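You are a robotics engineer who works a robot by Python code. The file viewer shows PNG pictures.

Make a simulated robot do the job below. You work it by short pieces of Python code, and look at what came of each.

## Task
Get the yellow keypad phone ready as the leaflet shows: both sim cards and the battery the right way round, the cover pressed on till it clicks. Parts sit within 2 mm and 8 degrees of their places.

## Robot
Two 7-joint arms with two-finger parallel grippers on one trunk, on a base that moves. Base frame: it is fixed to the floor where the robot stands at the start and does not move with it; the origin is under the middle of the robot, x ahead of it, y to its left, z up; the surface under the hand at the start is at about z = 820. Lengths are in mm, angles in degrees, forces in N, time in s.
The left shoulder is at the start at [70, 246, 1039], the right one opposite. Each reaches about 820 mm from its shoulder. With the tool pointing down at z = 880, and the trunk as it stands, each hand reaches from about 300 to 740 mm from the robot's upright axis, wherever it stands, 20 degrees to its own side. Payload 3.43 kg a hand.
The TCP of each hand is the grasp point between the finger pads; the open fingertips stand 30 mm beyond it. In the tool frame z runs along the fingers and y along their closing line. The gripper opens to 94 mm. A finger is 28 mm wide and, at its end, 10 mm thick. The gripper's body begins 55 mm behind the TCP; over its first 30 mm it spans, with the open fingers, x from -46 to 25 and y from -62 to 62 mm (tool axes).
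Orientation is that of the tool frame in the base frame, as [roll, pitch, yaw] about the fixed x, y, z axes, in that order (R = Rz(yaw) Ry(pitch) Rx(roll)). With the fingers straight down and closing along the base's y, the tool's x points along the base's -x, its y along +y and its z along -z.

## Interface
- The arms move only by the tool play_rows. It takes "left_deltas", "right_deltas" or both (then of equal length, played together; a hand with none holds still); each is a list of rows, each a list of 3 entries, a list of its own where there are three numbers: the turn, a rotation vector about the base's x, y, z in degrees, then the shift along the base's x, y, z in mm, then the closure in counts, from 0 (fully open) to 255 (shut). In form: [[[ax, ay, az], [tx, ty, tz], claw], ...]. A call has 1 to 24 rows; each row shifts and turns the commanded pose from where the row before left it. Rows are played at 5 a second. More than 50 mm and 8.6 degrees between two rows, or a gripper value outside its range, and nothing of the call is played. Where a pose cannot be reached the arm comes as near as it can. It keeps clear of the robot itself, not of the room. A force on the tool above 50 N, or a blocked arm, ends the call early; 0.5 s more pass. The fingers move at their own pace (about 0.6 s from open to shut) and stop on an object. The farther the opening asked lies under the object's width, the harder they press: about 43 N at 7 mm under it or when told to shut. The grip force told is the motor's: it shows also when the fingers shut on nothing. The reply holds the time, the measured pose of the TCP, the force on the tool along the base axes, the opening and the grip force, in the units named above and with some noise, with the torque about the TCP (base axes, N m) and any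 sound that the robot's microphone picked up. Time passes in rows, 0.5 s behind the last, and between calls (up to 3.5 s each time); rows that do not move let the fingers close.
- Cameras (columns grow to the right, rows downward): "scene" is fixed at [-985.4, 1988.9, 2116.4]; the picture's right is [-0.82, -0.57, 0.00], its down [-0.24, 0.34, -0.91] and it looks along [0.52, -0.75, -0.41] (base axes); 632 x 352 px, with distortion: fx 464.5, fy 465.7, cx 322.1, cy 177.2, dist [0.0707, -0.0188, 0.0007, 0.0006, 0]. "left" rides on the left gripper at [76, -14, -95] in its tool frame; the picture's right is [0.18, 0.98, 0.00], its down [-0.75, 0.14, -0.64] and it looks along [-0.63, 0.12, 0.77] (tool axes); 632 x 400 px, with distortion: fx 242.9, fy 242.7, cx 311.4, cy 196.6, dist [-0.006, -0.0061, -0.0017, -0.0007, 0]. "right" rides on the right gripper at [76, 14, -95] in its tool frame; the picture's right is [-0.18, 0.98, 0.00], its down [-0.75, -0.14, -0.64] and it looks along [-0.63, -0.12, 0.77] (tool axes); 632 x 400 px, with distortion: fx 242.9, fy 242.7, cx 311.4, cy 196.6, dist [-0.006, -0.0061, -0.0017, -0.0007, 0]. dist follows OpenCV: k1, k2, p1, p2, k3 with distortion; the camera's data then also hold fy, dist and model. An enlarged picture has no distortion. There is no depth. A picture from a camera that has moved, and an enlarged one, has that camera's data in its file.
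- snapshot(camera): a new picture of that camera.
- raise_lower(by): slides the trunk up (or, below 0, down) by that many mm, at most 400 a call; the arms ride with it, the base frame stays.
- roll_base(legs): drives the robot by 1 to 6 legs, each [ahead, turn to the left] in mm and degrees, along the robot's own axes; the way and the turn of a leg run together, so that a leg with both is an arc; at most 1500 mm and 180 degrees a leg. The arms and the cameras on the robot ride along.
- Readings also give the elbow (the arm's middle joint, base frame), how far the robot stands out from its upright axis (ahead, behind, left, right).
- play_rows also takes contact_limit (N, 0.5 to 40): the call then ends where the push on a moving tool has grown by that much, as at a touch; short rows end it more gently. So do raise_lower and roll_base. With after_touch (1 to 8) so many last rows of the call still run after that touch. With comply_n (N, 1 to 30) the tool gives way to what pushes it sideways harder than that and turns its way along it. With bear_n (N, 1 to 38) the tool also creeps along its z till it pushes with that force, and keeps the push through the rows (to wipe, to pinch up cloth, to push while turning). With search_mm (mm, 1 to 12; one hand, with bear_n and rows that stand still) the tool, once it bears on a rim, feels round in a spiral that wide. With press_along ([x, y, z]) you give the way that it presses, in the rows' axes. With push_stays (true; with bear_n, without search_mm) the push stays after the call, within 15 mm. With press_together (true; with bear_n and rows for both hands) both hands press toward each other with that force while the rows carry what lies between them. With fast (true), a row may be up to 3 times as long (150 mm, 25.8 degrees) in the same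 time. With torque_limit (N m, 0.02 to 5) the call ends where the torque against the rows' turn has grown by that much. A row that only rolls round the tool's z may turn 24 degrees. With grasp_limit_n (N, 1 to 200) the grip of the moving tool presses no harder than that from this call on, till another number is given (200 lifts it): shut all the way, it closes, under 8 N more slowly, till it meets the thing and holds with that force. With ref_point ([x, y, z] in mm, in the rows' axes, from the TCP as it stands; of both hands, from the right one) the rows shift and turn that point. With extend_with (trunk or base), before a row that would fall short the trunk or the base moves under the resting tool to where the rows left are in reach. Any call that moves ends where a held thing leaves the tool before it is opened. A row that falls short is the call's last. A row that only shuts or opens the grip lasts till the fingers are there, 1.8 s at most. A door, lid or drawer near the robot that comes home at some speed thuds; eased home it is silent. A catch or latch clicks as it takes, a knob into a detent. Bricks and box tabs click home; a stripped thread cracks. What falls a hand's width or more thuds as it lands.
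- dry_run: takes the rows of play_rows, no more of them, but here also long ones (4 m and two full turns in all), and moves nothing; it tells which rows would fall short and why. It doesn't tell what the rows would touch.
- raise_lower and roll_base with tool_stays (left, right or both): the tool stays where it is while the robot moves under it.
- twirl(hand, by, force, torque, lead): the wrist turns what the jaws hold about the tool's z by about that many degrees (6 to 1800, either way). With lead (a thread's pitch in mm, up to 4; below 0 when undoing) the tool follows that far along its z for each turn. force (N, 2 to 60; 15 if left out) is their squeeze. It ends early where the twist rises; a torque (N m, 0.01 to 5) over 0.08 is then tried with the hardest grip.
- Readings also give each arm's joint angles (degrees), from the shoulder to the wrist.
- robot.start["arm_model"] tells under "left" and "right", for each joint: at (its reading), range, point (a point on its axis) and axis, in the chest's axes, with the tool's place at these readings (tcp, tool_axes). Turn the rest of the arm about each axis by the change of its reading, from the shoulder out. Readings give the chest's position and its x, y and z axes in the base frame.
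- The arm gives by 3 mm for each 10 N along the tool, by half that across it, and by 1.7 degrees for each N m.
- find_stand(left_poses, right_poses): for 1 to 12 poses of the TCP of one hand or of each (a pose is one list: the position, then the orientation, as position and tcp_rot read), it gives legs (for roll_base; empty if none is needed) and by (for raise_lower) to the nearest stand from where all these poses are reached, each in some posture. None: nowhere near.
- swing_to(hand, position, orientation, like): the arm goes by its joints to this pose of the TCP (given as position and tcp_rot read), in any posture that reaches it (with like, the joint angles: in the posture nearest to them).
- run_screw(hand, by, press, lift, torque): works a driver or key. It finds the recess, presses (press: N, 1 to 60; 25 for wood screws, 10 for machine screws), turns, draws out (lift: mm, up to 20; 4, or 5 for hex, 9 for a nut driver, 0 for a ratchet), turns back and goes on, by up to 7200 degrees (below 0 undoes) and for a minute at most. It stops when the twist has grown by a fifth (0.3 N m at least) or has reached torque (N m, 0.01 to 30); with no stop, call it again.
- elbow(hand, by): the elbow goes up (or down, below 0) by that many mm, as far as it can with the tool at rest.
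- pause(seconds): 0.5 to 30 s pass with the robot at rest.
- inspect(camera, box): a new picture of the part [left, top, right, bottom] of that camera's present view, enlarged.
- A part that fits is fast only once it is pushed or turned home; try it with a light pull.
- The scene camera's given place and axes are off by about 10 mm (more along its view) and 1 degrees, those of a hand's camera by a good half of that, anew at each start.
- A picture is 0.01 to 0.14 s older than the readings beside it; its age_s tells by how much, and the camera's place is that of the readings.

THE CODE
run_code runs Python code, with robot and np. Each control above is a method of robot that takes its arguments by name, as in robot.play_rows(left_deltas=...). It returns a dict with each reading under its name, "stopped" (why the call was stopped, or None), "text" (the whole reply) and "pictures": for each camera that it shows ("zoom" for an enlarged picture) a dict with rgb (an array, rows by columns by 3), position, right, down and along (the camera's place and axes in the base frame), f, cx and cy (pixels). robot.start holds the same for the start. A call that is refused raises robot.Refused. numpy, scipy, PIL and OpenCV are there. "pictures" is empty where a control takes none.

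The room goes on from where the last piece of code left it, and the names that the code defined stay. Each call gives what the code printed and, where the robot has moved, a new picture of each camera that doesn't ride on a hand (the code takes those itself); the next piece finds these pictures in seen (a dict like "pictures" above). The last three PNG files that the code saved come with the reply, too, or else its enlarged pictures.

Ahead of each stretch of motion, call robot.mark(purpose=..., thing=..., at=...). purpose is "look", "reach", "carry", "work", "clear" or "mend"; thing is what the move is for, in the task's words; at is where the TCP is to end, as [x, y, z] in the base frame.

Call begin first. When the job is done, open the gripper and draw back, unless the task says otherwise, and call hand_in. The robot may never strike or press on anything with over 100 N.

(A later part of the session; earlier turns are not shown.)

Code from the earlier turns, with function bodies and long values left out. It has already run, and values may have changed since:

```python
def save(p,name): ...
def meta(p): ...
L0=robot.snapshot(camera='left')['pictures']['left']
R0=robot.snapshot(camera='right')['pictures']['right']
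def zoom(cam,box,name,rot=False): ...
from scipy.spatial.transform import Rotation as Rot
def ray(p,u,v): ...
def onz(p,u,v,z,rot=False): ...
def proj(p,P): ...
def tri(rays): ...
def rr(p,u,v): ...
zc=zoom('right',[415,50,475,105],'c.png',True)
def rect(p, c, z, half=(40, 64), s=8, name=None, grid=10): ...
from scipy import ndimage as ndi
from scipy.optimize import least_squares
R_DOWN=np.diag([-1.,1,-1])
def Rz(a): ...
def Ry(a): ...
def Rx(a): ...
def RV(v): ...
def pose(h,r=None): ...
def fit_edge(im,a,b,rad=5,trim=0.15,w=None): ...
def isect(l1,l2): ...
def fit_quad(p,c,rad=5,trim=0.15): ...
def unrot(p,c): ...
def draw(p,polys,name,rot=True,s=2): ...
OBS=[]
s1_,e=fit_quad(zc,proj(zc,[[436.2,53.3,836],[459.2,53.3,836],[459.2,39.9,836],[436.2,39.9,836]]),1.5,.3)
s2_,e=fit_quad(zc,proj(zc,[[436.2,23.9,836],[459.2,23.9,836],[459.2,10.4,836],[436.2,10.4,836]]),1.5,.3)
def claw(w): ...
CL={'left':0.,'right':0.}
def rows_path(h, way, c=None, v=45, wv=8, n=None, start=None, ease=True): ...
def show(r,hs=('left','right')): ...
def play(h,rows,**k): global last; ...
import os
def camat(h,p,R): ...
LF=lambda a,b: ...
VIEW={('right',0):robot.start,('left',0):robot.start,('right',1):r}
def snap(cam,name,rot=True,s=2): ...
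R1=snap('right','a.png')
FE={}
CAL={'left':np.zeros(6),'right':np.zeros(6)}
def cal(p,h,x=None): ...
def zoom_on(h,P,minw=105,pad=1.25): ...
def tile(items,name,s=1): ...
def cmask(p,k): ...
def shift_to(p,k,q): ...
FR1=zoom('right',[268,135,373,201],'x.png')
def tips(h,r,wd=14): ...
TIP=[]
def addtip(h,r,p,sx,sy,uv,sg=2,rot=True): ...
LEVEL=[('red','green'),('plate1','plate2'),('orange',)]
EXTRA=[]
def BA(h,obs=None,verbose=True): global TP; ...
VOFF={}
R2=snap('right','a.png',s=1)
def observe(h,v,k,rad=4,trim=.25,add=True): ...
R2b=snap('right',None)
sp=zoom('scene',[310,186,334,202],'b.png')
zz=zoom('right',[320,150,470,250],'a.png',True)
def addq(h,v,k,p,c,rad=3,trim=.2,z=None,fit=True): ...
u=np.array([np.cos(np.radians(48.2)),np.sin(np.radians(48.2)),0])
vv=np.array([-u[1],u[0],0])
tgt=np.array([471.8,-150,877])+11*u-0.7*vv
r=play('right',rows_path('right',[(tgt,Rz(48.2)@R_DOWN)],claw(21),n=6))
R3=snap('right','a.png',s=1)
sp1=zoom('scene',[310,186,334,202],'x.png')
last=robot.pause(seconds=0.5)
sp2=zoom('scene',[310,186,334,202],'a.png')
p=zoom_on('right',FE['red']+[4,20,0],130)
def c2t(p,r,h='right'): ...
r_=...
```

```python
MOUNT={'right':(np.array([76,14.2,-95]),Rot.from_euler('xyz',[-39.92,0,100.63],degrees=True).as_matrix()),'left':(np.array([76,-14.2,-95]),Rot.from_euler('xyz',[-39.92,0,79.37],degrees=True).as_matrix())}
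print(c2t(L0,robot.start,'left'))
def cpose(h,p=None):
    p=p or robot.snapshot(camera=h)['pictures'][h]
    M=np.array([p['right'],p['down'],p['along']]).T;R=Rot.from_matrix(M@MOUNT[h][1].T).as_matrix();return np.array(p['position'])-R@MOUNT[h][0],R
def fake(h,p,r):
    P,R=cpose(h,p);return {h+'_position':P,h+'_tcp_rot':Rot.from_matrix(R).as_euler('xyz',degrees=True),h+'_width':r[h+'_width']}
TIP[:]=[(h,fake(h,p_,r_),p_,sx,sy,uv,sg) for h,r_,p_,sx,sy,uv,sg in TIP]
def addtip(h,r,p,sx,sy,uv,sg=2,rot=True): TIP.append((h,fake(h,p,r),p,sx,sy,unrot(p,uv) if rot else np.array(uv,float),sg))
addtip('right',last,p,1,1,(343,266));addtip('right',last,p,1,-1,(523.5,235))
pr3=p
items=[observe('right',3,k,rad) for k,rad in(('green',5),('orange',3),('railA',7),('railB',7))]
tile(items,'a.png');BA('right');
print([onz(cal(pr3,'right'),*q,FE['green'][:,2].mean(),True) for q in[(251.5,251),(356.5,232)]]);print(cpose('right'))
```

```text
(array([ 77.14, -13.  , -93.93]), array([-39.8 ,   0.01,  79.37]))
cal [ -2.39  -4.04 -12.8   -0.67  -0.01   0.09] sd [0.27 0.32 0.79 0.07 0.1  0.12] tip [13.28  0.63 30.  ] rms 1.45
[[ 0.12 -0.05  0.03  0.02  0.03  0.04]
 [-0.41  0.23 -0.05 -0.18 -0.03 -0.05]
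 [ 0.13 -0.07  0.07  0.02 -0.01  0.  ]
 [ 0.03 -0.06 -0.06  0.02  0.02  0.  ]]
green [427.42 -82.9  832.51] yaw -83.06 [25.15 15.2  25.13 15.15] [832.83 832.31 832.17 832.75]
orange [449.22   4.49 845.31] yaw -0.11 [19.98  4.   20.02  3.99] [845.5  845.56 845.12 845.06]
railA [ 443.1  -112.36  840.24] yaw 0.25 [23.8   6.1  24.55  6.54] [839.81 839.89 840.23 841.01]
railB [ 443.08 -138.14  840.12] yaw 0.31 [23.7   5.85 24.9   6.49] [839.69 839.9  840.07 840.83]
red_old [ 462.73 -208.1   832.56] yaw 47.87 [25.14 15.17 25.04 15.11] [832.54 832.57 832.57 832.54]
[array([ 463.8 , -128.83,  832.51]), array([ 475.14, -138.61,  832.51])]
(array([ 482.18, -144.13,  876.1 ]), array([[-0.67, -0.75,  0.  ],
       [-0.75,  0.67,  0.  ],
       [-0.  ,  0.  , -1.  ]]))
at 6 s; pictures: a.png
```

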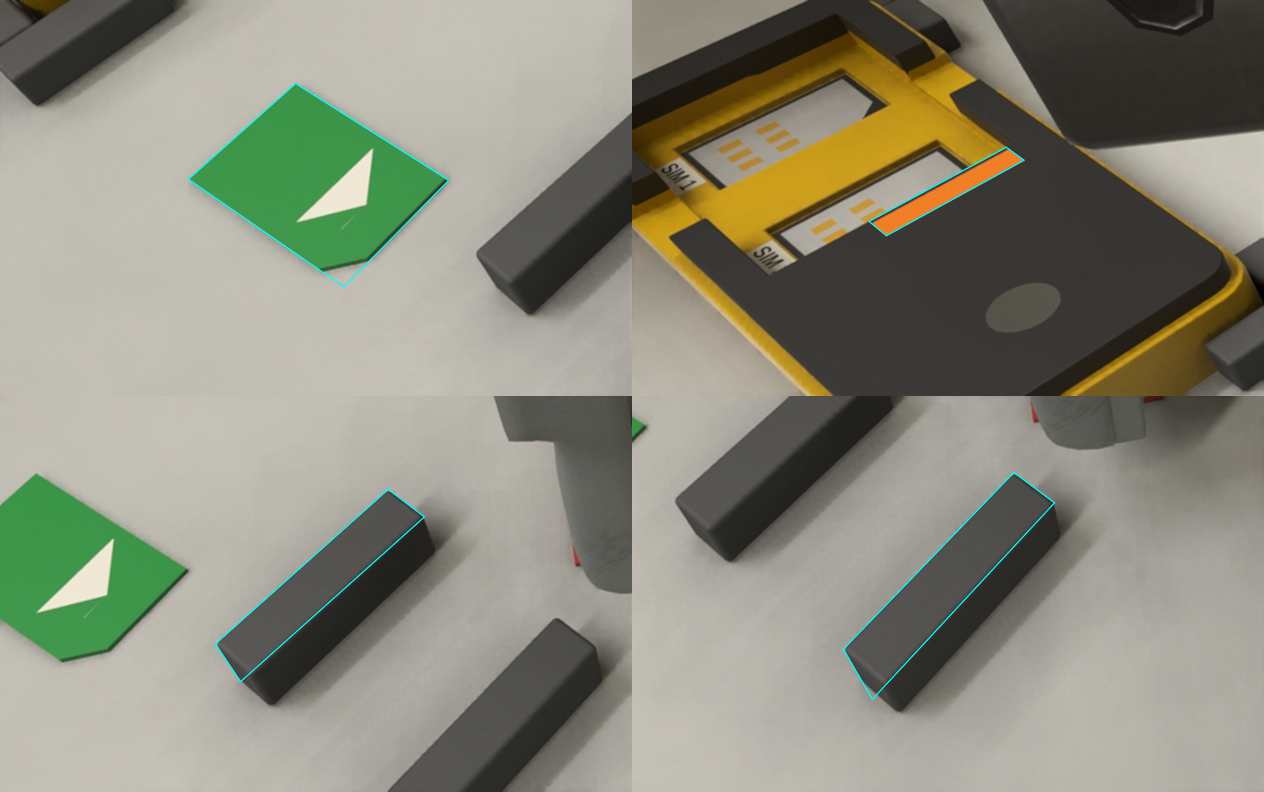

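```python
for i,(h,v,f,p_,c) in enumerate(OBS):
    if v==3 and f.startswith('rail'): c[[0,3]]=np.nan
import inspect as _i
VS=np.array([.35,.35,.35,.07,.07,.07])
def BA(h,obs=None,verbose=True):
    global TP
    obs=[o for o in (obs or OBS) if o[0]==h];fs=sorted({o[2] for o in obs if sum(q[2]==o[2] for q in obs)>1});obs=[o for o in obs if o[2] in fs]
    vs=sorted({o[1] for o in obs});idx={};n=6+6*len(vs)
    for f in fs: idx[f]=slice(n,n+FE[f].size);n+=FE[f].size
    x0=np.r_[CAL[h],np.zeros(6*len(vs)),np.concatenate([FE[f].ravel() for f in fs]),12.5,0,30]
    def res(x):
        out=[x[:3]/[4,4,8],x[3:6]/0.5,(x[6:6+6*len(vs)].reshape(-1,6)/VS).ravel(),(x[-3:]-[13,0,30])/[1.5,.5,.2]]
        F={f:x[idx[f]].reshape(-1,3) for f in fs}
        for _,v,f,p,c in obs:
            i=6+6*vs.index(v);e=(proj(cal(p,h,x[:6]+x[i:i+6]),F[f])-c).ravel()/(0.5 if f in('orange','plate1','plate2') else 1.2);out.append(e[~np.isnan(e)])
        for hh,r,p,sx,sy,uv,sg in TIP:
            if hh==h:
                P,R=pose(h,r);out.append((proj(cal(p,h,x[:6]),P+R@[sx*x[-3],sy*(r[h+'_width']/2+x[-2]),x[-1]])[0]-uv)/sg)
        for g in LEVEL:
            z=[F[f][:,2] for f in g if f in F]
            if z: z=np.concatenate(z);out.append((z-z.mean())/.15)
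        for fn in EXTRA: out.append(np.atleast_1d(fn(F)))
        return np.concatenate(out)
    s=least_squares(res,x0,loss='soft_l1',f_scale=2);cov=np.linalg.pinv(s.jac.T@s.jac)
    CAL[h]=s.x[:6];TP=s.x[-3:]
    for i,v in enumerate(vs): VOFF[h,v]=s.x[6+6*i:12+6*i]
    for f in fs: FE[f]=s.x[idx[f]].reshape(-1,3)
    if verbose:
        print('cal',s.x[:6],'sd',np.sqrt(np.diag(cov))[:6],'tip',s.x[-3:],'rms %.2f'%np.sqrt(np.mean(s.fun**2)));print(s.x[6:6+6*len(vs)].reshape(-1,6))
        for f in fs:
            P=FE[f];d=P[1]+P[2]-P[0]-P[3] if len(P)==4 else P[-1]-P[0];print(f,P.mean(0),'yaw %.2f'%np.degrees(np.arctan2(d[1],d[0])),np.linalg.norm(P-np.roll(P,-1,0),axis=1),P[:,2])
    return s
BA('right')
def card(c,yaw,l=25,w=15): return np.array(c)+np.array([[-l/2,w/2,0],[l/2,w/2,0],[l/2,-w/2,0],[-l/2,-w/2,0]])@Rz(yaw).T
zc_=FE['green'][:,2].mean()
t_=np.array([onz(cal(pr3,'right'),*q,zc_,True) for q in[(251.5,251),(356.5,232)]]);rc=t_.mean(0)+12.5*u;print(t_,rc);FE['red']=card(rc,48.2)
tgt=rc+2.5*u-0.4*vv;tgt[2]=872
robot.mark(purpose='reach',thing='red sim card',at=[tgt[0],tgt[1],862])
r=play('right',rows_path('right',[(tgt,Rz(48.2)@R_DOWN)],n=3,start=cpose('right'))+[[[0,0,0],[0,0,0],int(CL['right'])]]);print(tgt,cpose('right')[0])
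def tipsc(h,p): return tips(h,fake(h,p,last),13.3)
p=zoom_on('right',FE['red'],130);tile([(p,[proj(cal(p,'right'),t) for t in tipsc('right',p)+[FE['red'],FE['railA']]])],'b.png',2)
```

```text
cal [ -2.12  -3.87 -12.77  -0.61  -0.11   0.09] sd [0.43 0.44 0.83 0.13 0.16 0.14] tip [13.27  0.63 30.  ] rms 0.54
[[ 0.32 -0.06  0.16 -0.    0.05  0.04]
 [-0.57  0.57 -0.22 -0.13  0.02 -0.07]
 [ 0.28 -0.19  0.21  0.03 -0.02 -0.  ]
 [ 0.07 -0.24 -0.19  0.06 -0.03  0.03]]
green [427.41 -82.95 832.18] yaw -83.36 [25.44 15.21 25.44 15.19] [832.24 832.14 832.12 832.24]
orange [449.38   4.55 844.77] yaw -0.15 [20.02  4.05 20.04  4.04] [844.93 844.96 844.61 844.57]
railA [ 443.22 -112.36  839.73] yaw -0.10 [23.99  5.92 23.75  5.93] [839.72 839.7  839.75 839.75]
railB [ 443.24 -138.2   839.72] yaw 0.04 [23.83  5.78 23.84  5.83] [839.7  839.71 839.74 839.74]
red_old [ 462.79 -208.33  832.18] yaw 47.87 [25.18 15.19 25.08 15.14] [832.18 832.19 832.19 832.18]
[[ 463.94 -128.7   832.18]
 [ 475.3  -138.5   832.18]] [ 477.95 -124.28  832.18]
stopped: None t 6.9 []
right [477.7, -122.2, 871.1] [180.0, -0.2, -131.9] F [1.4, -0.5, -0.8] T [0.0, 0.0, -0.01] w 22.2 g 0.0
[ 479.91 -122.68  872.  ] [ 479.41 -122.41  872.04]
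at 7 s; pictures: scene, b.png
```

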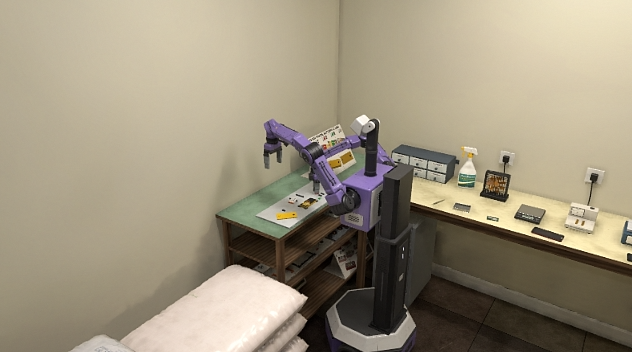

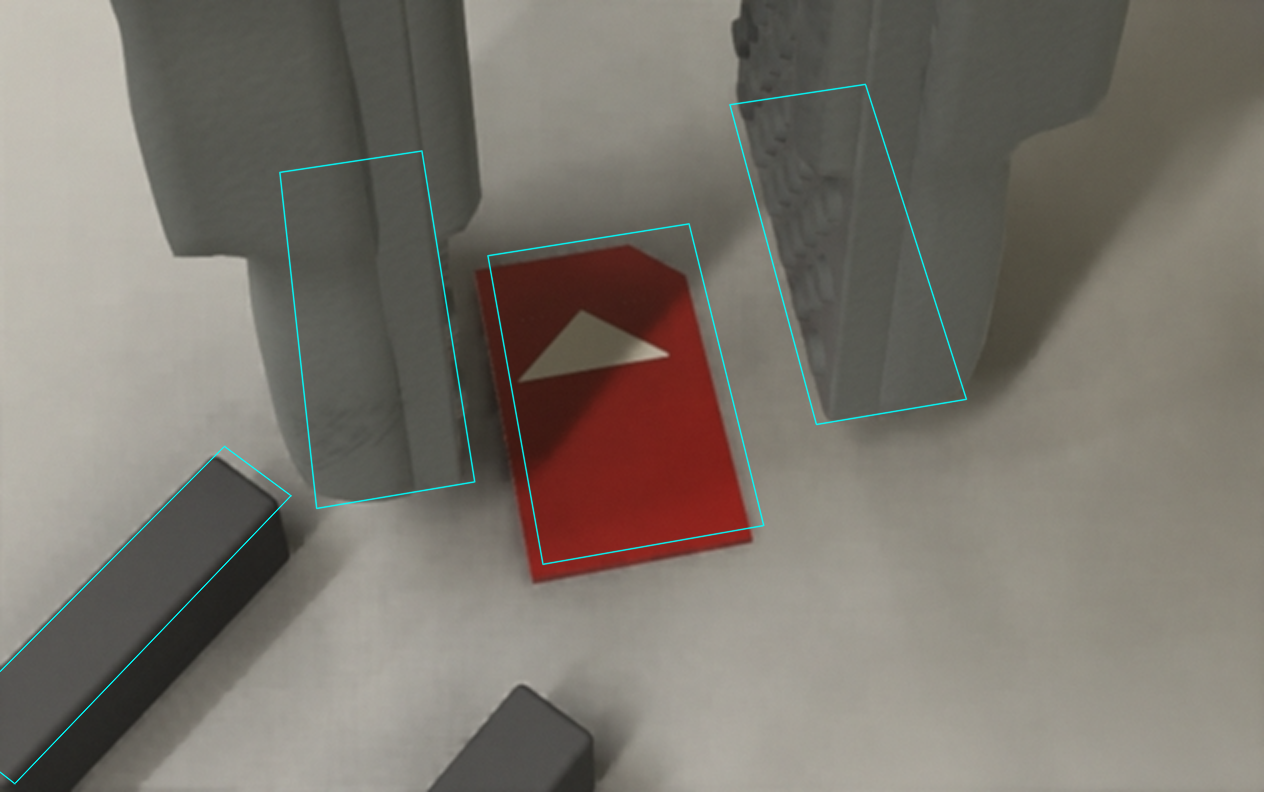

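```python
VS[:3]=0.6
def vpose(h,v,p=None):
    p=p or robot.snapshot(camera=h)['pictures'][h]
    c=cal(p,h,CAL[h]+VOFF[h,v]);c0=cal(p,h)
    M=np.array([c['right'],c['down'],c['along']]).T;M0=np.array([c0['right'],c0['down'],c0['along']]).T
    D=Rot.from_matrix(M@M0.T).as_matrix();P,R=cpose(h,p);return c['position']+D@(P-c0['position']),D@R
def ang(R): return Rot.from_matrix(R@R_DOWN.T).as_euler('xyz',degrees=True)
items=[observe('right',4,k,rad) for k,rad in(('red',6),('green',5),('orange',3))]
c=np.full((4,2),np.nan);c[[0,3]]=unrot(pr3,[(251.5,252),(356.5,233)]);OBS.append(('right',3,'red',pr3,c))
tile(items,'a.png');BA('right');P,R=vpose('right',4);print(P,ang(R),'card in tool',(FE['red']-P)@R)
```

```text
cal [ -2.23  -3.54 -12.73  -0.48  -0.07   0.08] sd [0.48 0.49 0.83 0.15 0.17 0.14] tip [13.26  0.63 30.  ] rms 1.00
[[ 0.54  0.01  0.13 -0.    0.02  0.01]
 [-0.58  0.86 -0.08 -0.05  0.04 -0.06]
 [ 0.56 -0.59  0.47  0.03 -0.02  0.02]
 [ 0.28 -0.61 -0.13  0.1  -0.04  0.08]
 [-0.41  0.27 -0.48 -0.07  0.02 -0.05]]
green [427.12 -82.57 831.54] yaw -83.36 [25.45 15.23 25.47 15.19] [831.59 831.49 831.47 831.59]
orange [449.13   5.09 843.94] yaw -0.16 [20.03  4.06 20.08  4.05] [844.17 844.14 843.71 843.75]
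railA [ 442.92 -112.16  839.15] yaw -0.28 [23.99  5.93 23.74  5.94] [839.14 839.11 839.17 839.17]
railB [ 442.95 -138.04  839.14] yaw -0.16 [23.82  5.79 23.82  5.83] [839.12 839.13 839.16 839.16]
red [ 475.69 -126.07  831.57] yaw 48.57 [23.84 14.94 25.01 15.02] [831.58 831.55 831.55 831.59]
red_old [ 462.56 -208.26  831.55] yaw 47.94 [25.21 15.21 25.11 15.15] [831.55 831.55 831.55 831.55]
[ 479.65 -122.69  872.68] [ 0.02  0.28 48.12] card in tool [[17.18  8.1  41.19]
 [-6.66  8.22 41.1 ]
 [-7.85 -6.67 41.09]
 [17.16 -6.93 41.18]]
at 7 s; pictures: a.png
```

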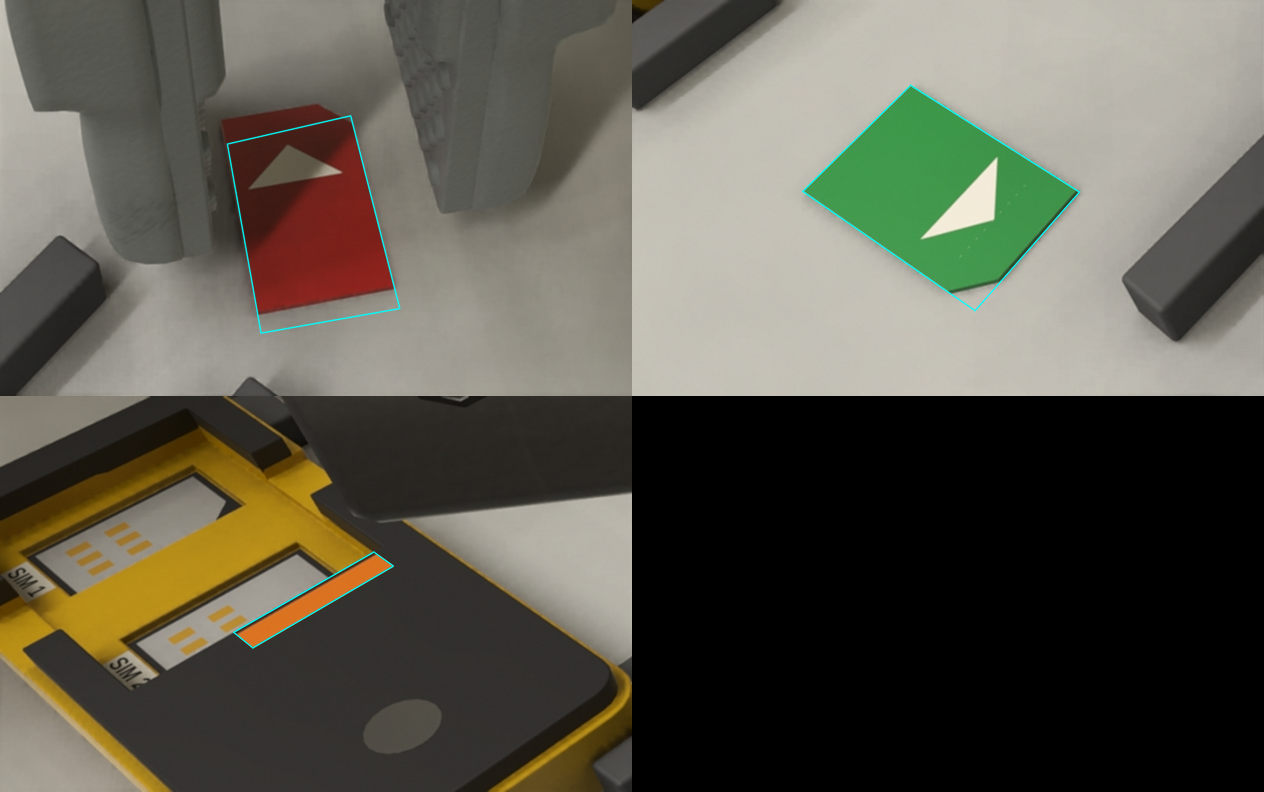

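```python
i=[i for i,o in enumerate(OBS) if o[1]==4 and o[2]=='red'][0];pp=OBS[i][3]
c,e=fit_quad(pp,unrot(pp,[(257,313),(222,120),(347,100),(395,289)]),3,.25);OBS[i]=('right',4,'red',pp,c);print(e)
BA('right');P,R=vpose('right',4);print(P,ang(R),'card in tool',(FE['red']-P)@R)
tgt=FE['red'].mean(0)+2.5*u;d=tgt-P;print(d)
if np.abs(d[:2]).max()<2.5:
    cw=int(CL['right']);dz=tgt[2]-0.5+30-P[2]
    rows=[[[0,-0.1,0],[d[0],d[1],-4],cw],[[0,0,0],[0,0,dz+4+2.5],cw]]+[[[0,0,0],[0,0,-0.4],cw]]*14
    r=play('right',rows,contact_limit=2.5);print(r['text'][:400]);print(cpose('right')[0],ang(cpose('right')[1]))
    p=zoom_on('right',FE['red'],105);tile([(p,[proj(cal(p,'right'),t) for t in tipsc('right',p)+[FE['red']]])],'b.png',2)
    zoom('scene',[310,186,334,202],'a.png')
```

```text
[np.float64(0.21), np.float64(0.05), np.float64(0.03), np.float64(0.04)]
cal [ -2.14  -3.57 -12.82  -0.5   -0.1    0.06] sd [0.48 0.49 0.83 0.15 0.17 0.14] tip [13.28  0.65 30.  ] rms 0.52
[[ 0.66 -0.01  0.12 -0.    0.03  0.02]
 [-0.51  0.87 -0.09 -0.05  0.04 -0.07]
 [ 0.53 -0.58  0.5   0.03 -0.02  0.  ]
 [ 0.33 -0.55 -0.02  0.09 -0.05  0.04]
 [-0.59  0.15 -0.73 -0.06  0.01 -0.  ]]
green [427.12 -82.57 831.4 ] yaw -83.37 [25.47 15.24 25.49 15.2 ] [831.46 831.36 831.34 831.45]
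orange [449.14   5.13 843.83] yaw -0.16 [20.05  4.06 20.1   4.05] [844.06 844.03 843.6  843.64]
railA [ 442.96 -112.12  839.05] yaw -0.17 [24.02  5.93 23.78  5.94] [839.04 839.02 839.07 839.07]
railB [ 442.99 -138.    839.05] yaw -0.04 [23.87  5.79 23.87  5.84] [839.02 839.03 839.06 839.06]
red [ 477.31 -124.41  831.41] yaw 48.65 [25.46 15.04 25.38 15.08] [831.41 831.4  831.4  831.42]
red_old [ 462.64 -208.29  831.4 ] yaw 47.94 [25.23 15.22 25.13 15.17] [831.4 831.4 831.4 831.4]
[ 479.56 -123.    872.79] [ 0.04  0.28 48.08] card in tool [[ 15.19   8.12  41.46]
 [-10.27   8.35  41.34]
 [-10.45  -6.69  41.33]
 [ 14.93  -6.96  41.44]]
[ -0.59   0.46 -41.38]
stopped: stopped in row 10 (right hand): the force on the tool changed by as much as was asked; the commanded pose now lies on the row's line, as far along as the tool got t 9.5 []
right [477.6, -122.8, 862.1] [179.9, 0.0, -131.8] F [0.1, 0.0, 0.7] T [-0.03, 0.01, -0.01] w 22.2 g 0.1
time_s: 9.5
left_position: [560.5, 176.8, 1136.7]
left_tcp_rot: [-180.0, 0.1, -180.0]
left_wrist_force: [-0.9, 0.0, 0.6]
left_torque: [0.0, -0.01, 0.05]
left_width: 94.0
left_gripper_force: 0.1
left_joint angles: [150.1, 4.8, 21.5, 59.6, 23.3, -114.5, 53.6]
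left_elbow: [236.5, 262.4, 1278.0]
right_position: [477.6, -122.8, 862.1]
right_tcp_rot: [179.9, 0.0, -131.8]
right_wrist_force: [0.1, 0.0, 0.
[ 477.46 -122.45  861.88] [ 0.    0.02 48.27]
at 10 s; pictures: scene, b.png, a.png
```

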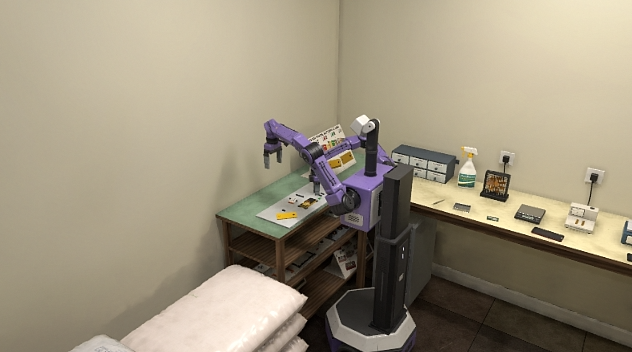

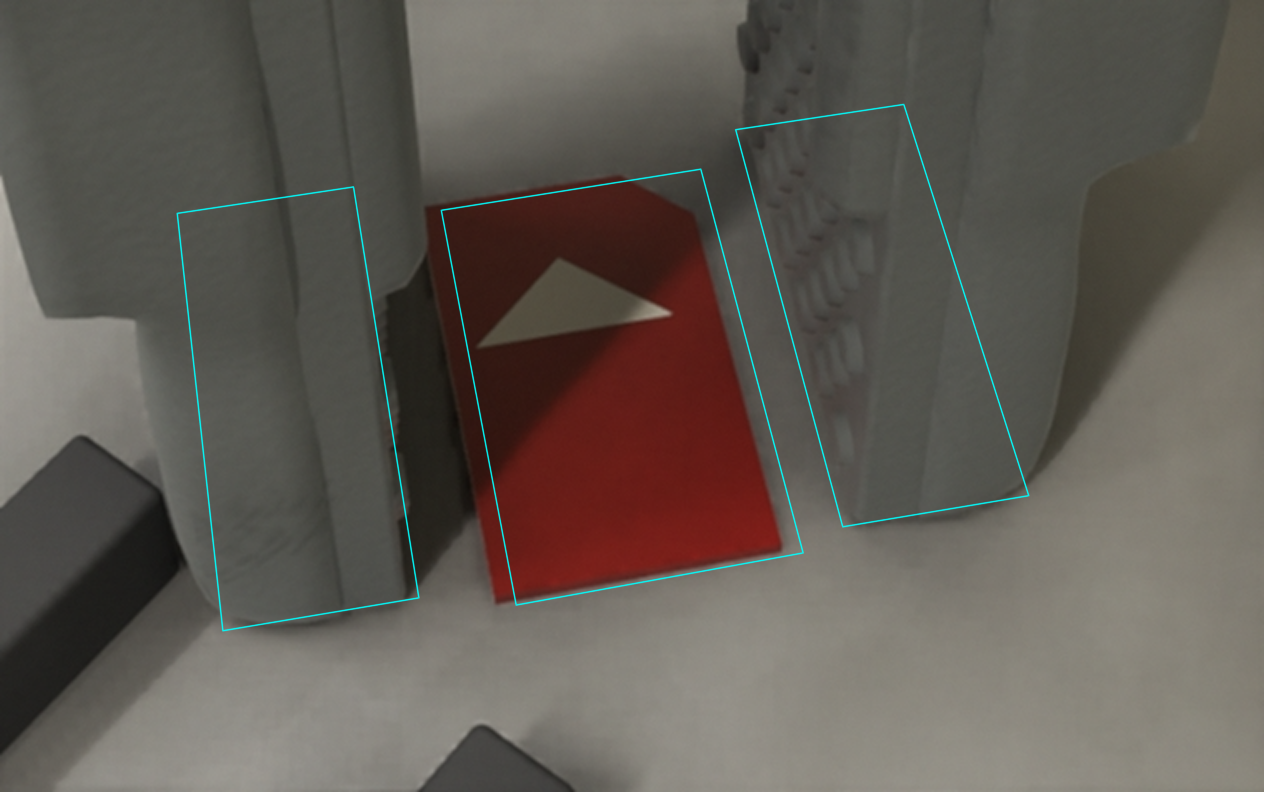

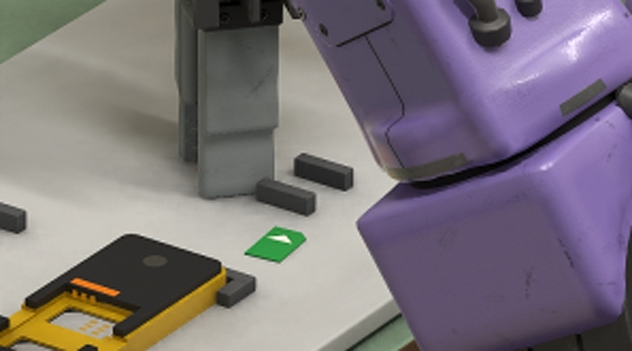

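```python
def toolcam(h,p):
    # the picture's camera expressed in the tool frame
    P,R=cpose(h,p);c=cal(p,h);c['position']=R.T@(c['position']-P)
    for k in('right','down','along'): c[k]=R.T@c[k]
    return c
def intool(h,p,q,z): t=toolcam(h,p);return np.array([onz(t,*a,z) for a in q])
c5,e=fit_quad(p,unrot(p,np.array([(496,600),(425,207),(681,167),(782,548)])/2),3,.25);p5=p
print(intool('right',p,c5,29.2))
OBS.append(('right',5,'red',p,c5));observe('right',5,'green',6);observe('right',5,'orange',3)
BOX=[262,135,367,201]
pa=robot.inspect(camera='right',box=BOX)['pictures']['zoom']
r=play('right',[[[0,0,0],[0,0,-0.3],int(CL['right'])]]+[[[0,0,0],[0,0,0],255]]*4,grasp_limit_n=5);print([l for l in r['text'].split('\n') if 'mean' in l])
pb=robot.inspect(camera='right',box=BOX)['pictures']['zoom'];tile([(pa,[]),(pb,[])],'a.png')
```

```text
[[ 14.84   7.42  29.2 ]
 [-10.56   7.8   29.2 ]
 [-10.73  -7.36  29.2 ]
 [ 14.61  -7.65  29.2 ]]
stopped: None t 11.0 []
right [477.7, -122.8, 862.1] [179.9, 0.0, -131.9] F [0.4, 0.2, 0.2] T [-0.01, -0.01, 0.0] w 14.5 g 7.0
['left_mean force: [0.26, 0.12, 0.23]', 'right_mean force: [0.09, -0.07, 0.46]']
at 11 s; pictures: scene, a.png
```

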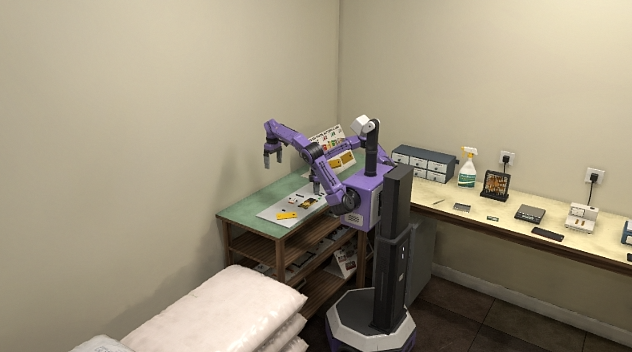

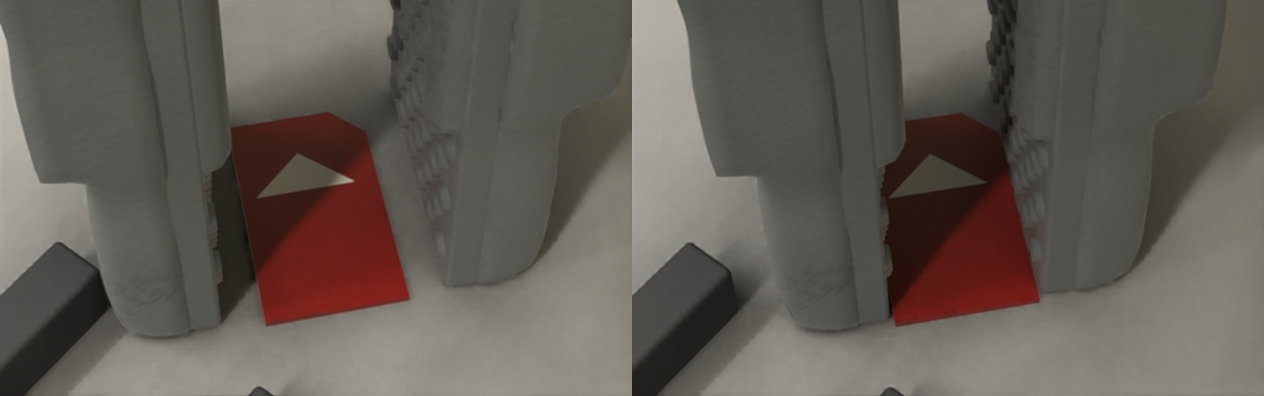

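```python
robot.mark(purpose='carry',thing='red sim card',at=[445,50,875])
P,R=cpose('right')
def still(h,n=1): return [[[0,0,0],[0,0,0],int(CL[h])]]*n
rows=rows_path('right',[(P+[0,0,22],R),([462,-45,903],Rz(22)@R_DOWN),([445,50,887],Rz(0)@R_DOWN)],v=22,wv=6,start=(P,R))+still('right')
r=play('right',rows);print(cpose('right')[0],ang(cpose('right')[1]))
pb=robot.inspect(camera='right',box=[262,122,367,188])['pictures']['zoom'];tile([(pb,[])],'a.png',2)
pw=zoom('right',[190,95,380,215],'b.png',True)
```

```text
stopped: None t 14.7 []
right [444.7, 50.2, 885.4] [-180.0, -0.1, 179.7] F [0.4, 0.2, 0.5] T [-0.02, -0.03, 0.0] w 14.5 g 7.2
[444.83  49.85 885.61] [-0.04  0.   -0.29]
at 15 s; pictures: scene, a.png, b.png
```

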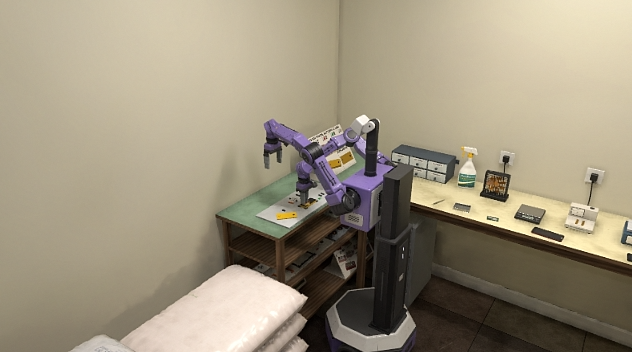

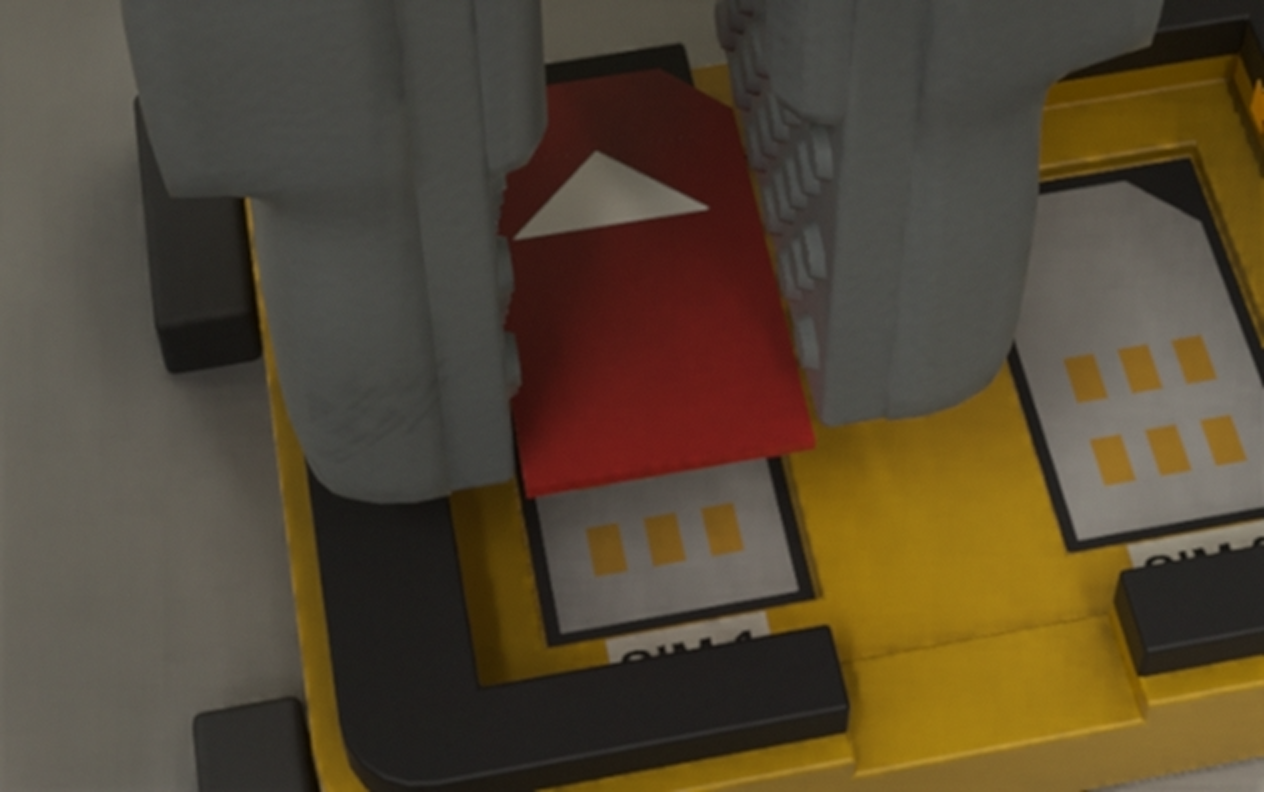

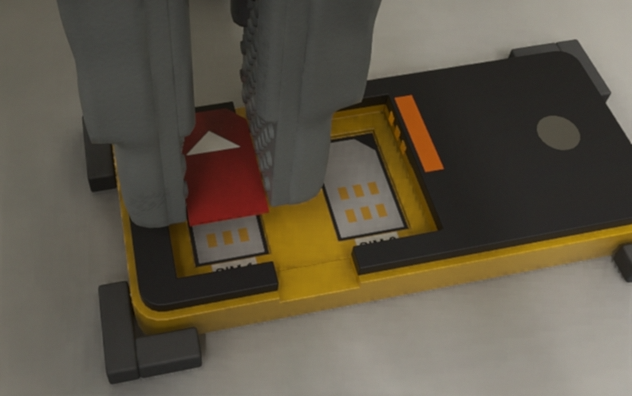

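```python
def gold(p):
    im=np.asarray(p['rgb']).astype(float);s=(im[...,0]-im[...,2])/(im.sum(2)+1);br=im.sum(2)
    m=s>0.17;l,n=ndi.label(m);out=[]
    for i,sl in enumerate(ndi.find_objects(l)):
        if sl[0].start<3 or sl[1].start<3 or sl[0].stop>im.shape[0]-3 or sl[1].stop>im.shape[1]-3: continue
        a=(l[sl]==i+1).sum()
        if not 25<a<900: continue
        mm=l==i+1;ring=ndi.binary_dilation(mm,iterations=3)&~ndi.binary_dilation(mm,iterations=1)
        if (s[ring]<0.12).mean()>0.95 and np.percentile(br[ring],3)>0.8*np.median(br[ring]): out.append(ndi.center_of_mass(mm)[::-1])
    return np.array(out).reshape(-1,2)
def vcam(p,h,v): return cal(p,h,CAL[h]+VOFF.get((h,v),0))
g0=gold(zc);G=np.array([onz(vcam(zc,'right',0),*q,837.3) for q in g0]);o=np.lexsort((np.round(G[:,0]/5-.5+.3),-np.round((G[:,1]-G[:,1].min())/3.3)));G=G[o];g0=g0[o];print(G)
FE['gold']=G;OBS.append(('right',0,'gold',zc,g0));LEVEL[1]=('plate1','plate2','gold')
for k,c in(('plate1',s1_),('plate2',s2_)): FE[k]=np.array([onz(vcam(zc,'right',0),*q,837.3) for q in c])
def match_gold(p,h,v,tol=4,maxsh=14):
    g=gold(p);q=proj(vcam(p,h,v),FE['gold']);best=None
    for a in g:
        for b in q:
            if np.linalg.norm(a-b)>maxsh: continue
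            D=np.linalg.norm((q+a-b)[:,None]-g[None],axis=2);sc=(D.min(1)<tol).sum()-0.01*np.linalg.norm(a-b)
            if best is None or sc>best[0]: best=(sc,D)
    c=np.full((12,2),np.nan)
    if best: D=best[1];ok=D.min(1)<tol;c[ok]=g[D.argmin(1)[ok]]
    return c
it=observe('right',6,'orange',4);p2=zoom_on('right',np.r_[FE['plate2'],FE['plate1']])
for v,pp in[(o_[1],o_[3]) for o_ in OBS if o_[2]=='orange' and o_[1] in(1,3,4,5)]+[(6,p2)]:
    c=match_gold(pp,'right',v);print(v,(~np.isnan(c[:,0])).sum());OBS.append(('right',v,'gold',pp,c))
BA('right')
tile([(p2,[proj(vcam(p2,'right',6),FE[k]) for k in('plate1','plate2','gold','orange')])],'a.png',2)
```

```text
[[435.7   53.09 837.3 ]
 [441.29  53.07 837.3 ]
 [435.73  49.73 837.3 ]
 [441.28  49.73 837.3 ]
 [435.73  46.36 837.3 ]
 [441.28  46.35 837.3 ]
 [435.7   23.16 837.3 ]
 [441.28  23.15 837.3 ]
 [435.71  19.79 837.3 ]
 [441.28  19.78 837.3 ]
 [435.7   16.45 837.3 ]
 [441.29  16.41 837.3 ]]
1 12
3 8
4 10
5 8
6 9
cal [ -2.57  -3.91 -13.25  -0.62   0.03   0.15] sd [0.36 0.42 0.79 0.12 0.13 0.11] tip [13.36  0.7  30.  ] rms 1.73
[[ 0.41 -0.46  0.27  0.01 -0.   -0.02]
 [-0.54  0.7  -0.05 -0.06  0.03 -0.12]
 [ 0.69 -0.47  0.59  0.03 -0.02  0.01]
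 [ 0.45 -0.4  -0.21  0.03 -0.01 -0.02]
 [-0.57  0.26 -1.05 -0.14  0.07 -0.05]
 [-0.95  0.42 -0.02  0.08 -0.06  0.23]
 [ 0.33 -0.42 -0.06  0.03 -0.    0.05]]
gold [438.4   34.78 837.76] yaw -81.46 [ 5.61  6.56  5.6   6.58  5.61 23.96  5.59  6.6   5.59  6.52  5.6  37.13] [837.76 837.74 837.76 837.73 837.76 837.73 837.76 837.76 837.77 837.76
 837.79 837.79]
green [426.91 -82.59 832.31] yaw -83.37 [25.53 15.22 25.55 15.2 ] [832.38 832.27 832.24 832.37]
orange [448.59   4.81 845.29] yaw -0.02 [20.03  4.19 20.04  4.16] [845.45 845.43 845.12 845.17]
railA [ 442.78 -111.99  839.66] yaw -0.09 [24.01  5.94 23.77  5.94] [839.65 839.63 839.68 839.68]
railB [ 442.81 -137.91  839.65] yaw -0.05 [23.86  5.8  23.86  5.84] [839.63 839.63 839.66 839.66]
red [ 477.04 -124.46  832.33] yaw 48.73 [25.54 15.15 25.46 15.1 ] [832.33 832.32 832.32 832.34]
red_old [ 462.34 -208.04  832.32] yaw 47.94 [25.19 15.19 25.08 15.13] [832.31 832.32 832.32 832.31]
at 15 s; pictures: a.png
```

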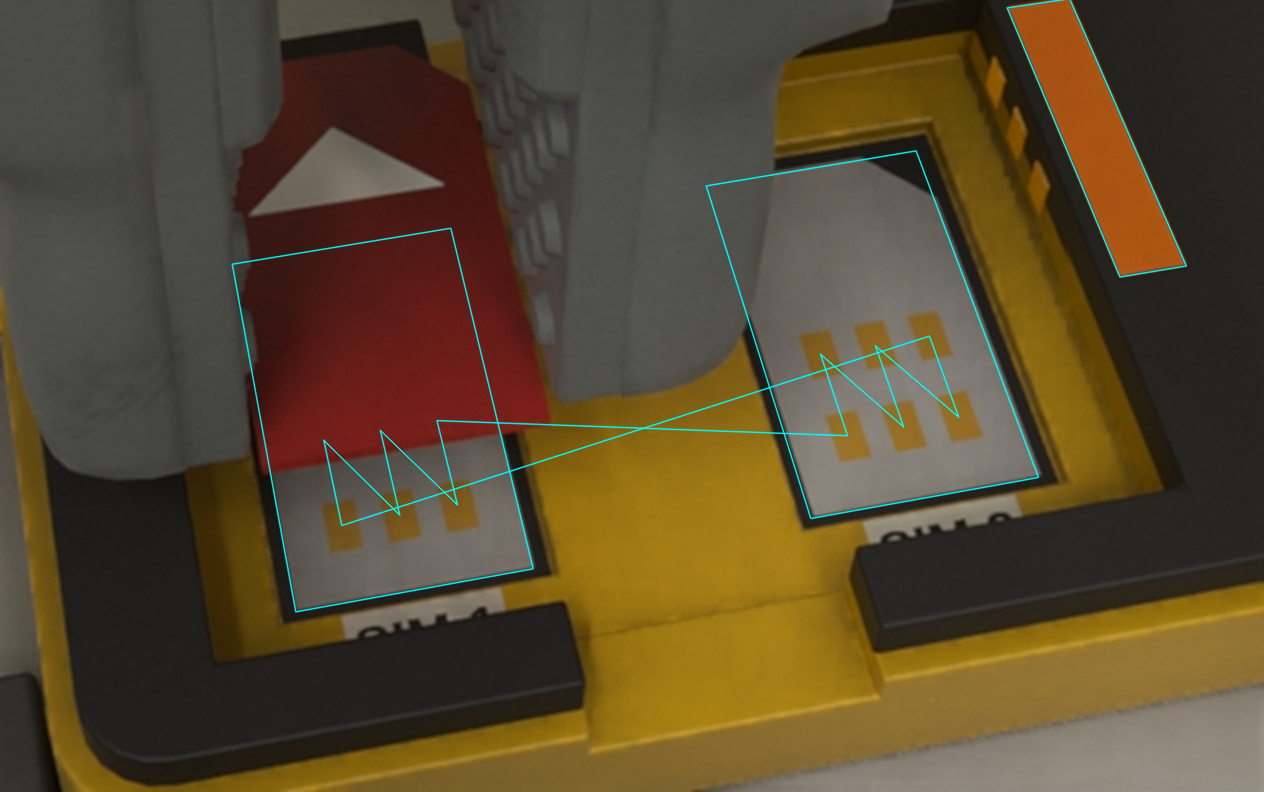

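```python
def resid(h,thr=None):
    for o in list(OBS):
        hh,v,f,p,c=o
        if hh==h and (h,v) in VOFF:
            e=np.nanmax(np.linalg.norm(proj(vcam(p,h,v),FE[f])-c,axis=1))
            if e>2: print(v,f,'%.1f'%e,end='; ')
            if thr and e>thr: OBS[:]=[q for q in OBS if q is not o]
    print()
resid('right',4)
c,e=fit_quad(p2,proj(vcam(p2,'right',6),FE['plate2']-[0.1,0,0]),2,.12)
im=np.asarray(p2['rgb']).astype(float)
def edge(p,a,b,rad=2,sc=2,trim=0.05,w=None): 
    q=unrot(p,np.array([a,b])/sc);l=fit_edge(np.asarray(p['rgb']).astype(float),q[0],q[1],rad,trim,w);return l
ls=[edge(p2,(808,512),(755,340)),edge(p2,(782,169),(855,157)),edge(p2,(936,200),(1036,470)),edge(p2,(1030,478),(820,517))]
c=np.array([isect(ls[i-1],ls[i]) for i in range(4)]);OBS.append(('right',6,'plate2',p2,c))
BA('right');resid('right')
V=vcam(p2,'right',6);zf=FE['gold'][:,2].mean();zt=FE['orange'][:,2].mean()
f=lambda u,v,z:onz(V,(u+.5)/2-.5,(v+.5)/2-.5,z,True)
print('pocket2 floor far-right',f(924,135,zf),'top',f(932,119,zf+1),'near-left top',f(804,528,zf+1),'near-right top',f(1066,482,zf+1))
print('pocket1 near-left top',f(287,621,zf+1),f(556,574,zf+1))
print('bay',f(216,663,zt),f(1183,488,zt),'notch',f(565,602,zt),f(857,548,zt))
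P,R=vpose('right',6);print('tool',P,ang(R))
ls=[edge(pb,(526,486),(514,410)),edge(pb,(552,85),(652,69)),edge(pb,(738,120),(810,430)),edge(pb,(805,448),(540,496))]
cc=np.array([isect(ls[i-1],ls[i]) for i in range(4)]);print(intool('right',pb,cc,29.2),intool('right',pb,cc,30))
```

```text
0 railA 2.0; 5 green 2.2; 5 orange 11.1; 5 gold 3.6; 
cal [ -2.48  -4.08 -13.15  -0.68   0.     0.13] sd [0.34 0.41 0.79 0.12 0.12 0.11] tip [13.35  0.68 30.  ] rms 0.46
[[ 0.4  -0.49  0.15  0.02 -0.   -0.01]
 [-0.58  0.68 -0.13 -0.05  0.03 -0.11]
 [ 0.7  -0.38  0.59  0.03 -0.01  0.  ]
 [ 0.42 -0.32 -0.13  0.06 -0.01  0.02]
 [-0.61  0.24 -0.82 -0.13  0.08  0.  ]
 [-0.68  0.31 -0.01  0.01 -0.08  0.07]
 [ 0.2  -0.32  0.01  0.03  0.    0.01]]
gold [438.5   34.57 837.78] yaw -81.33 [ 5.57  6.49  5.56  6.51  5.57 23.87  5.58  6.51  5.58  6.52  5.6  37.1 ] [837.77 837.77 837.77 837.76 837.77 837.77 837.78 837.78 837.79 837.78
 837.82 837.81]
green [426.96 -82.77 832.48] yaw -83.36 [25.46 15.19 25.48 15.17] [832.54 832.43 832.4  832.53]
orange [448.8    4.65 845.3 ] yaw -0.00 [20.02  4.19 20.05  4.17] [845.46 845.45 845.13 845.15]
plate2 [442.83  19.6  837.84] yaw 0.02 [23.46 13.65 23.47 13.65] [837.82 837.85 837.84 837.83]
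railA [ 442.8  -112.19  839.93] yaw -0.09 [23.97  5.93 23.73  5.94] [839.92 839.9  839.95 839.95]
railB [ 442.83 -138.06  839.91] yaw 0.02 [23.81  5.79 23.82  5.83] [839.89 839.9  839.93 839.93]
red [ 476.96 -124.42  832.49] yaw 48.83 [25.5  15.11 25.42 15.06] [832.48 832.48 832.49 832.49]
red_old [ 462.4  -208.15  832.48] yaw 47.92 [25.17 15.18 25.07 15.12] [832.48 832.48 832.48 832.48]

pocket2 floor far-right [455.44  12.09 837.78] top [455.87  11.57 838.78] near-left top [430.02  27.39 838.78] near-right top [429.95  11.87 838.78]
pocket1 near-left top [430.03  57.03 838.78] [429.94  41.8  838.78]
bay [425.2  61.4 845.3] [425.18   8.03 845.3 ] notch [425.07  42.68 845.3 ] [425.13  26.55 845.3 ]
tool [444.59  50.11 885.36] [-0.03  0.02 -0.29]
[[ 14.94   7.66  29.2 ]
 [-10.68   7.22  29.2 ]
 [-10.62  -7.56  29.2 ]
 [ 14.92  -7.45  29.2 ]] [[ 14.49   7.62  30.  ]
 [-11.28   7.18  30.  ]
 [-11.22  -7.69  30.  ]
 [ 14.48  -7.58  30.  ]]
at 15 s; pictures: none, as the robot has not moved
```

```python
NV={'right':6,'left':0}
def localize(h,name='a.png',use_orange=True):
    NV[h]+=1;v=NV[h];p=zoom_on(h,np.r_[FE['gold'],FE['orange']],105,1.1)
    ob=[]
    if use_orange:
        q=proj(cal(p,h),FE['orange']);c,e=fit_quad(p,q+shift_to(p,'orange',q),3,.2);ob.append((h,v,'orange',p,c))
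    def solve():
        def res(x):
            e=np.concatenate([(proj(cal(o[3],h,CAL[h]+x),FE[o[2]])-o[4]).ravel()/0.5 for o in ob]);return np.r_[x/VS,e[~np.isnan(e)]]
        s=least_squares(res,np.zeros(6),loss='soft_l1');VOFF[h,v]=s.x;return s
    if ob: solve()
    c=match_gold(p,h,v);ob.append((h,v,'gold',p,c));s=solve();OBS.extend(ob)
    P,R=vpose(h,v,p);print('view',v,'pads',(~np.isnan(c[:,0])).sum(),'off',s.x,'rms %.2f'%np.sqrt(np.mean(s.fun**2)),'tool',P,ang(R))
    if name: tile([(p,[proj(vcam(p,h,v),FE['orange'])])],name,2)
    return P,R,p
r=play('right',[[[0,0,.15],[.09,-.3,-4.5],255],[[0,0,.14],[.09,-.3,-3],255],[[0,0,0],[0,0,-1.6],255]]+still('right'),contact_limit=3)
P,R,p=localize('right')
```

```text
stopped: None t 15.6 []
right [445.4, 49.4, 877.2] [180.0, -0.1, -179.8] F [0.1, -0.1, 0.6] T [0.0, 0.0, -0.02] w 14.5 g 7.0
view 7 pads 6 off [ 0.78 -0.22 -0.52  0.01  0.    0.03] rms 0.46 tool [445.46  49.35 877.74] [0.04 0.09 0.24]
at 16 s; pictures: scene, a.png
```

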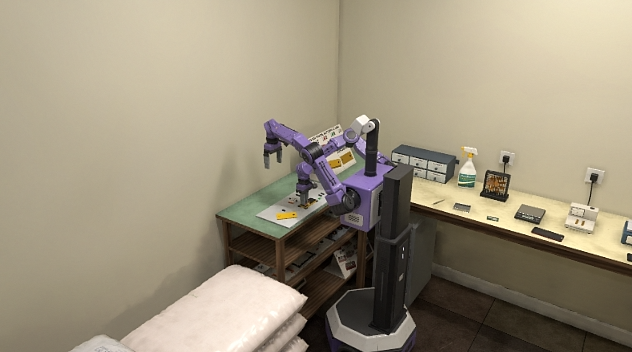

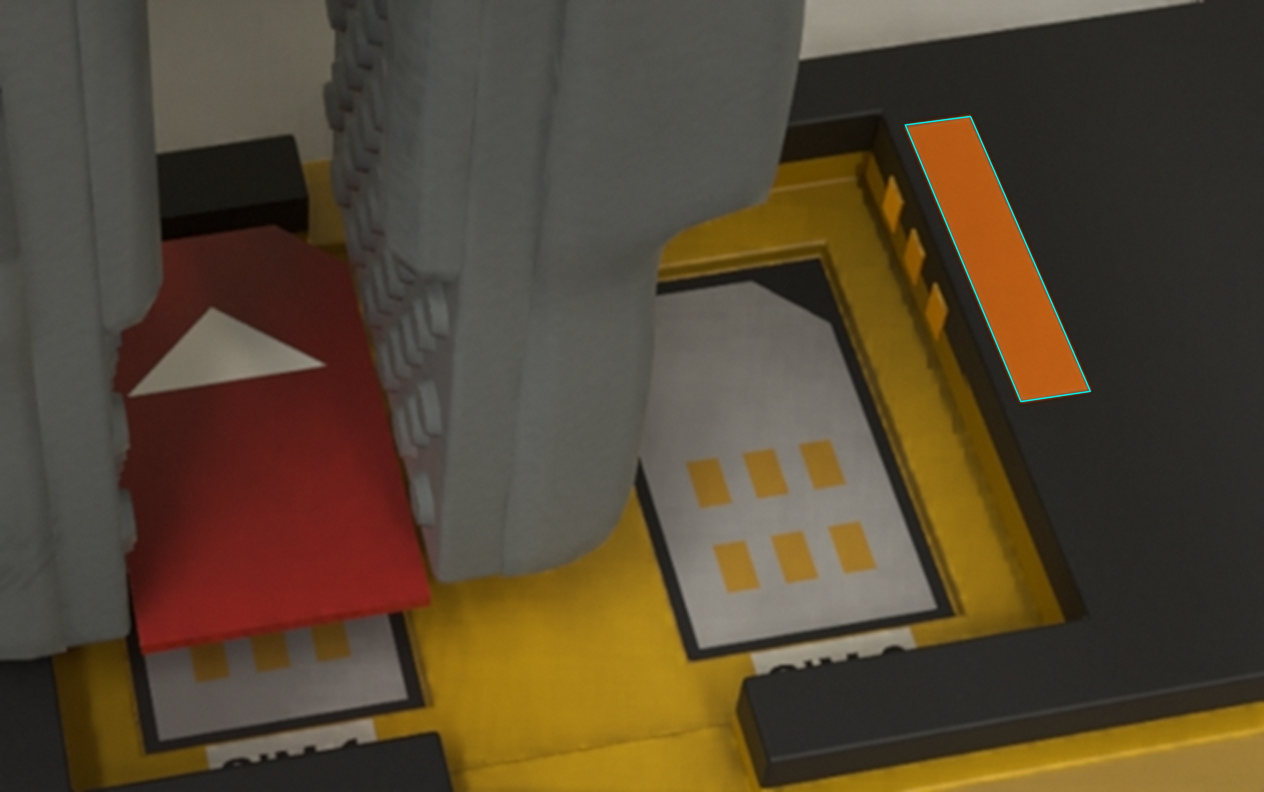

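```python
r=play('right',[[[0,0,-.1],[-.65,.15,-1.0],255],[[0,0,0],[0,0,-1.0],255]]+still('right'),contact_limit=3)
P,R,p=localize('right')
```

```text
stopped: None t 16.6 []
right [443.9, 50.3, 874.6] [180.0, -0.1, -179.8] F [-0.4, 0.2, 0.4] T [0.02, 0.02, 0.01] w 14.5 g 6.6
view 8 pads 6 off [ 0.5  -0.79 -1.02  0.03  0.01  0.01] rms 0.57 tool [443.54  49.31 875.43] [-0.01  0.03  0.15]
at 17 s; pictures: scene, a.png
```

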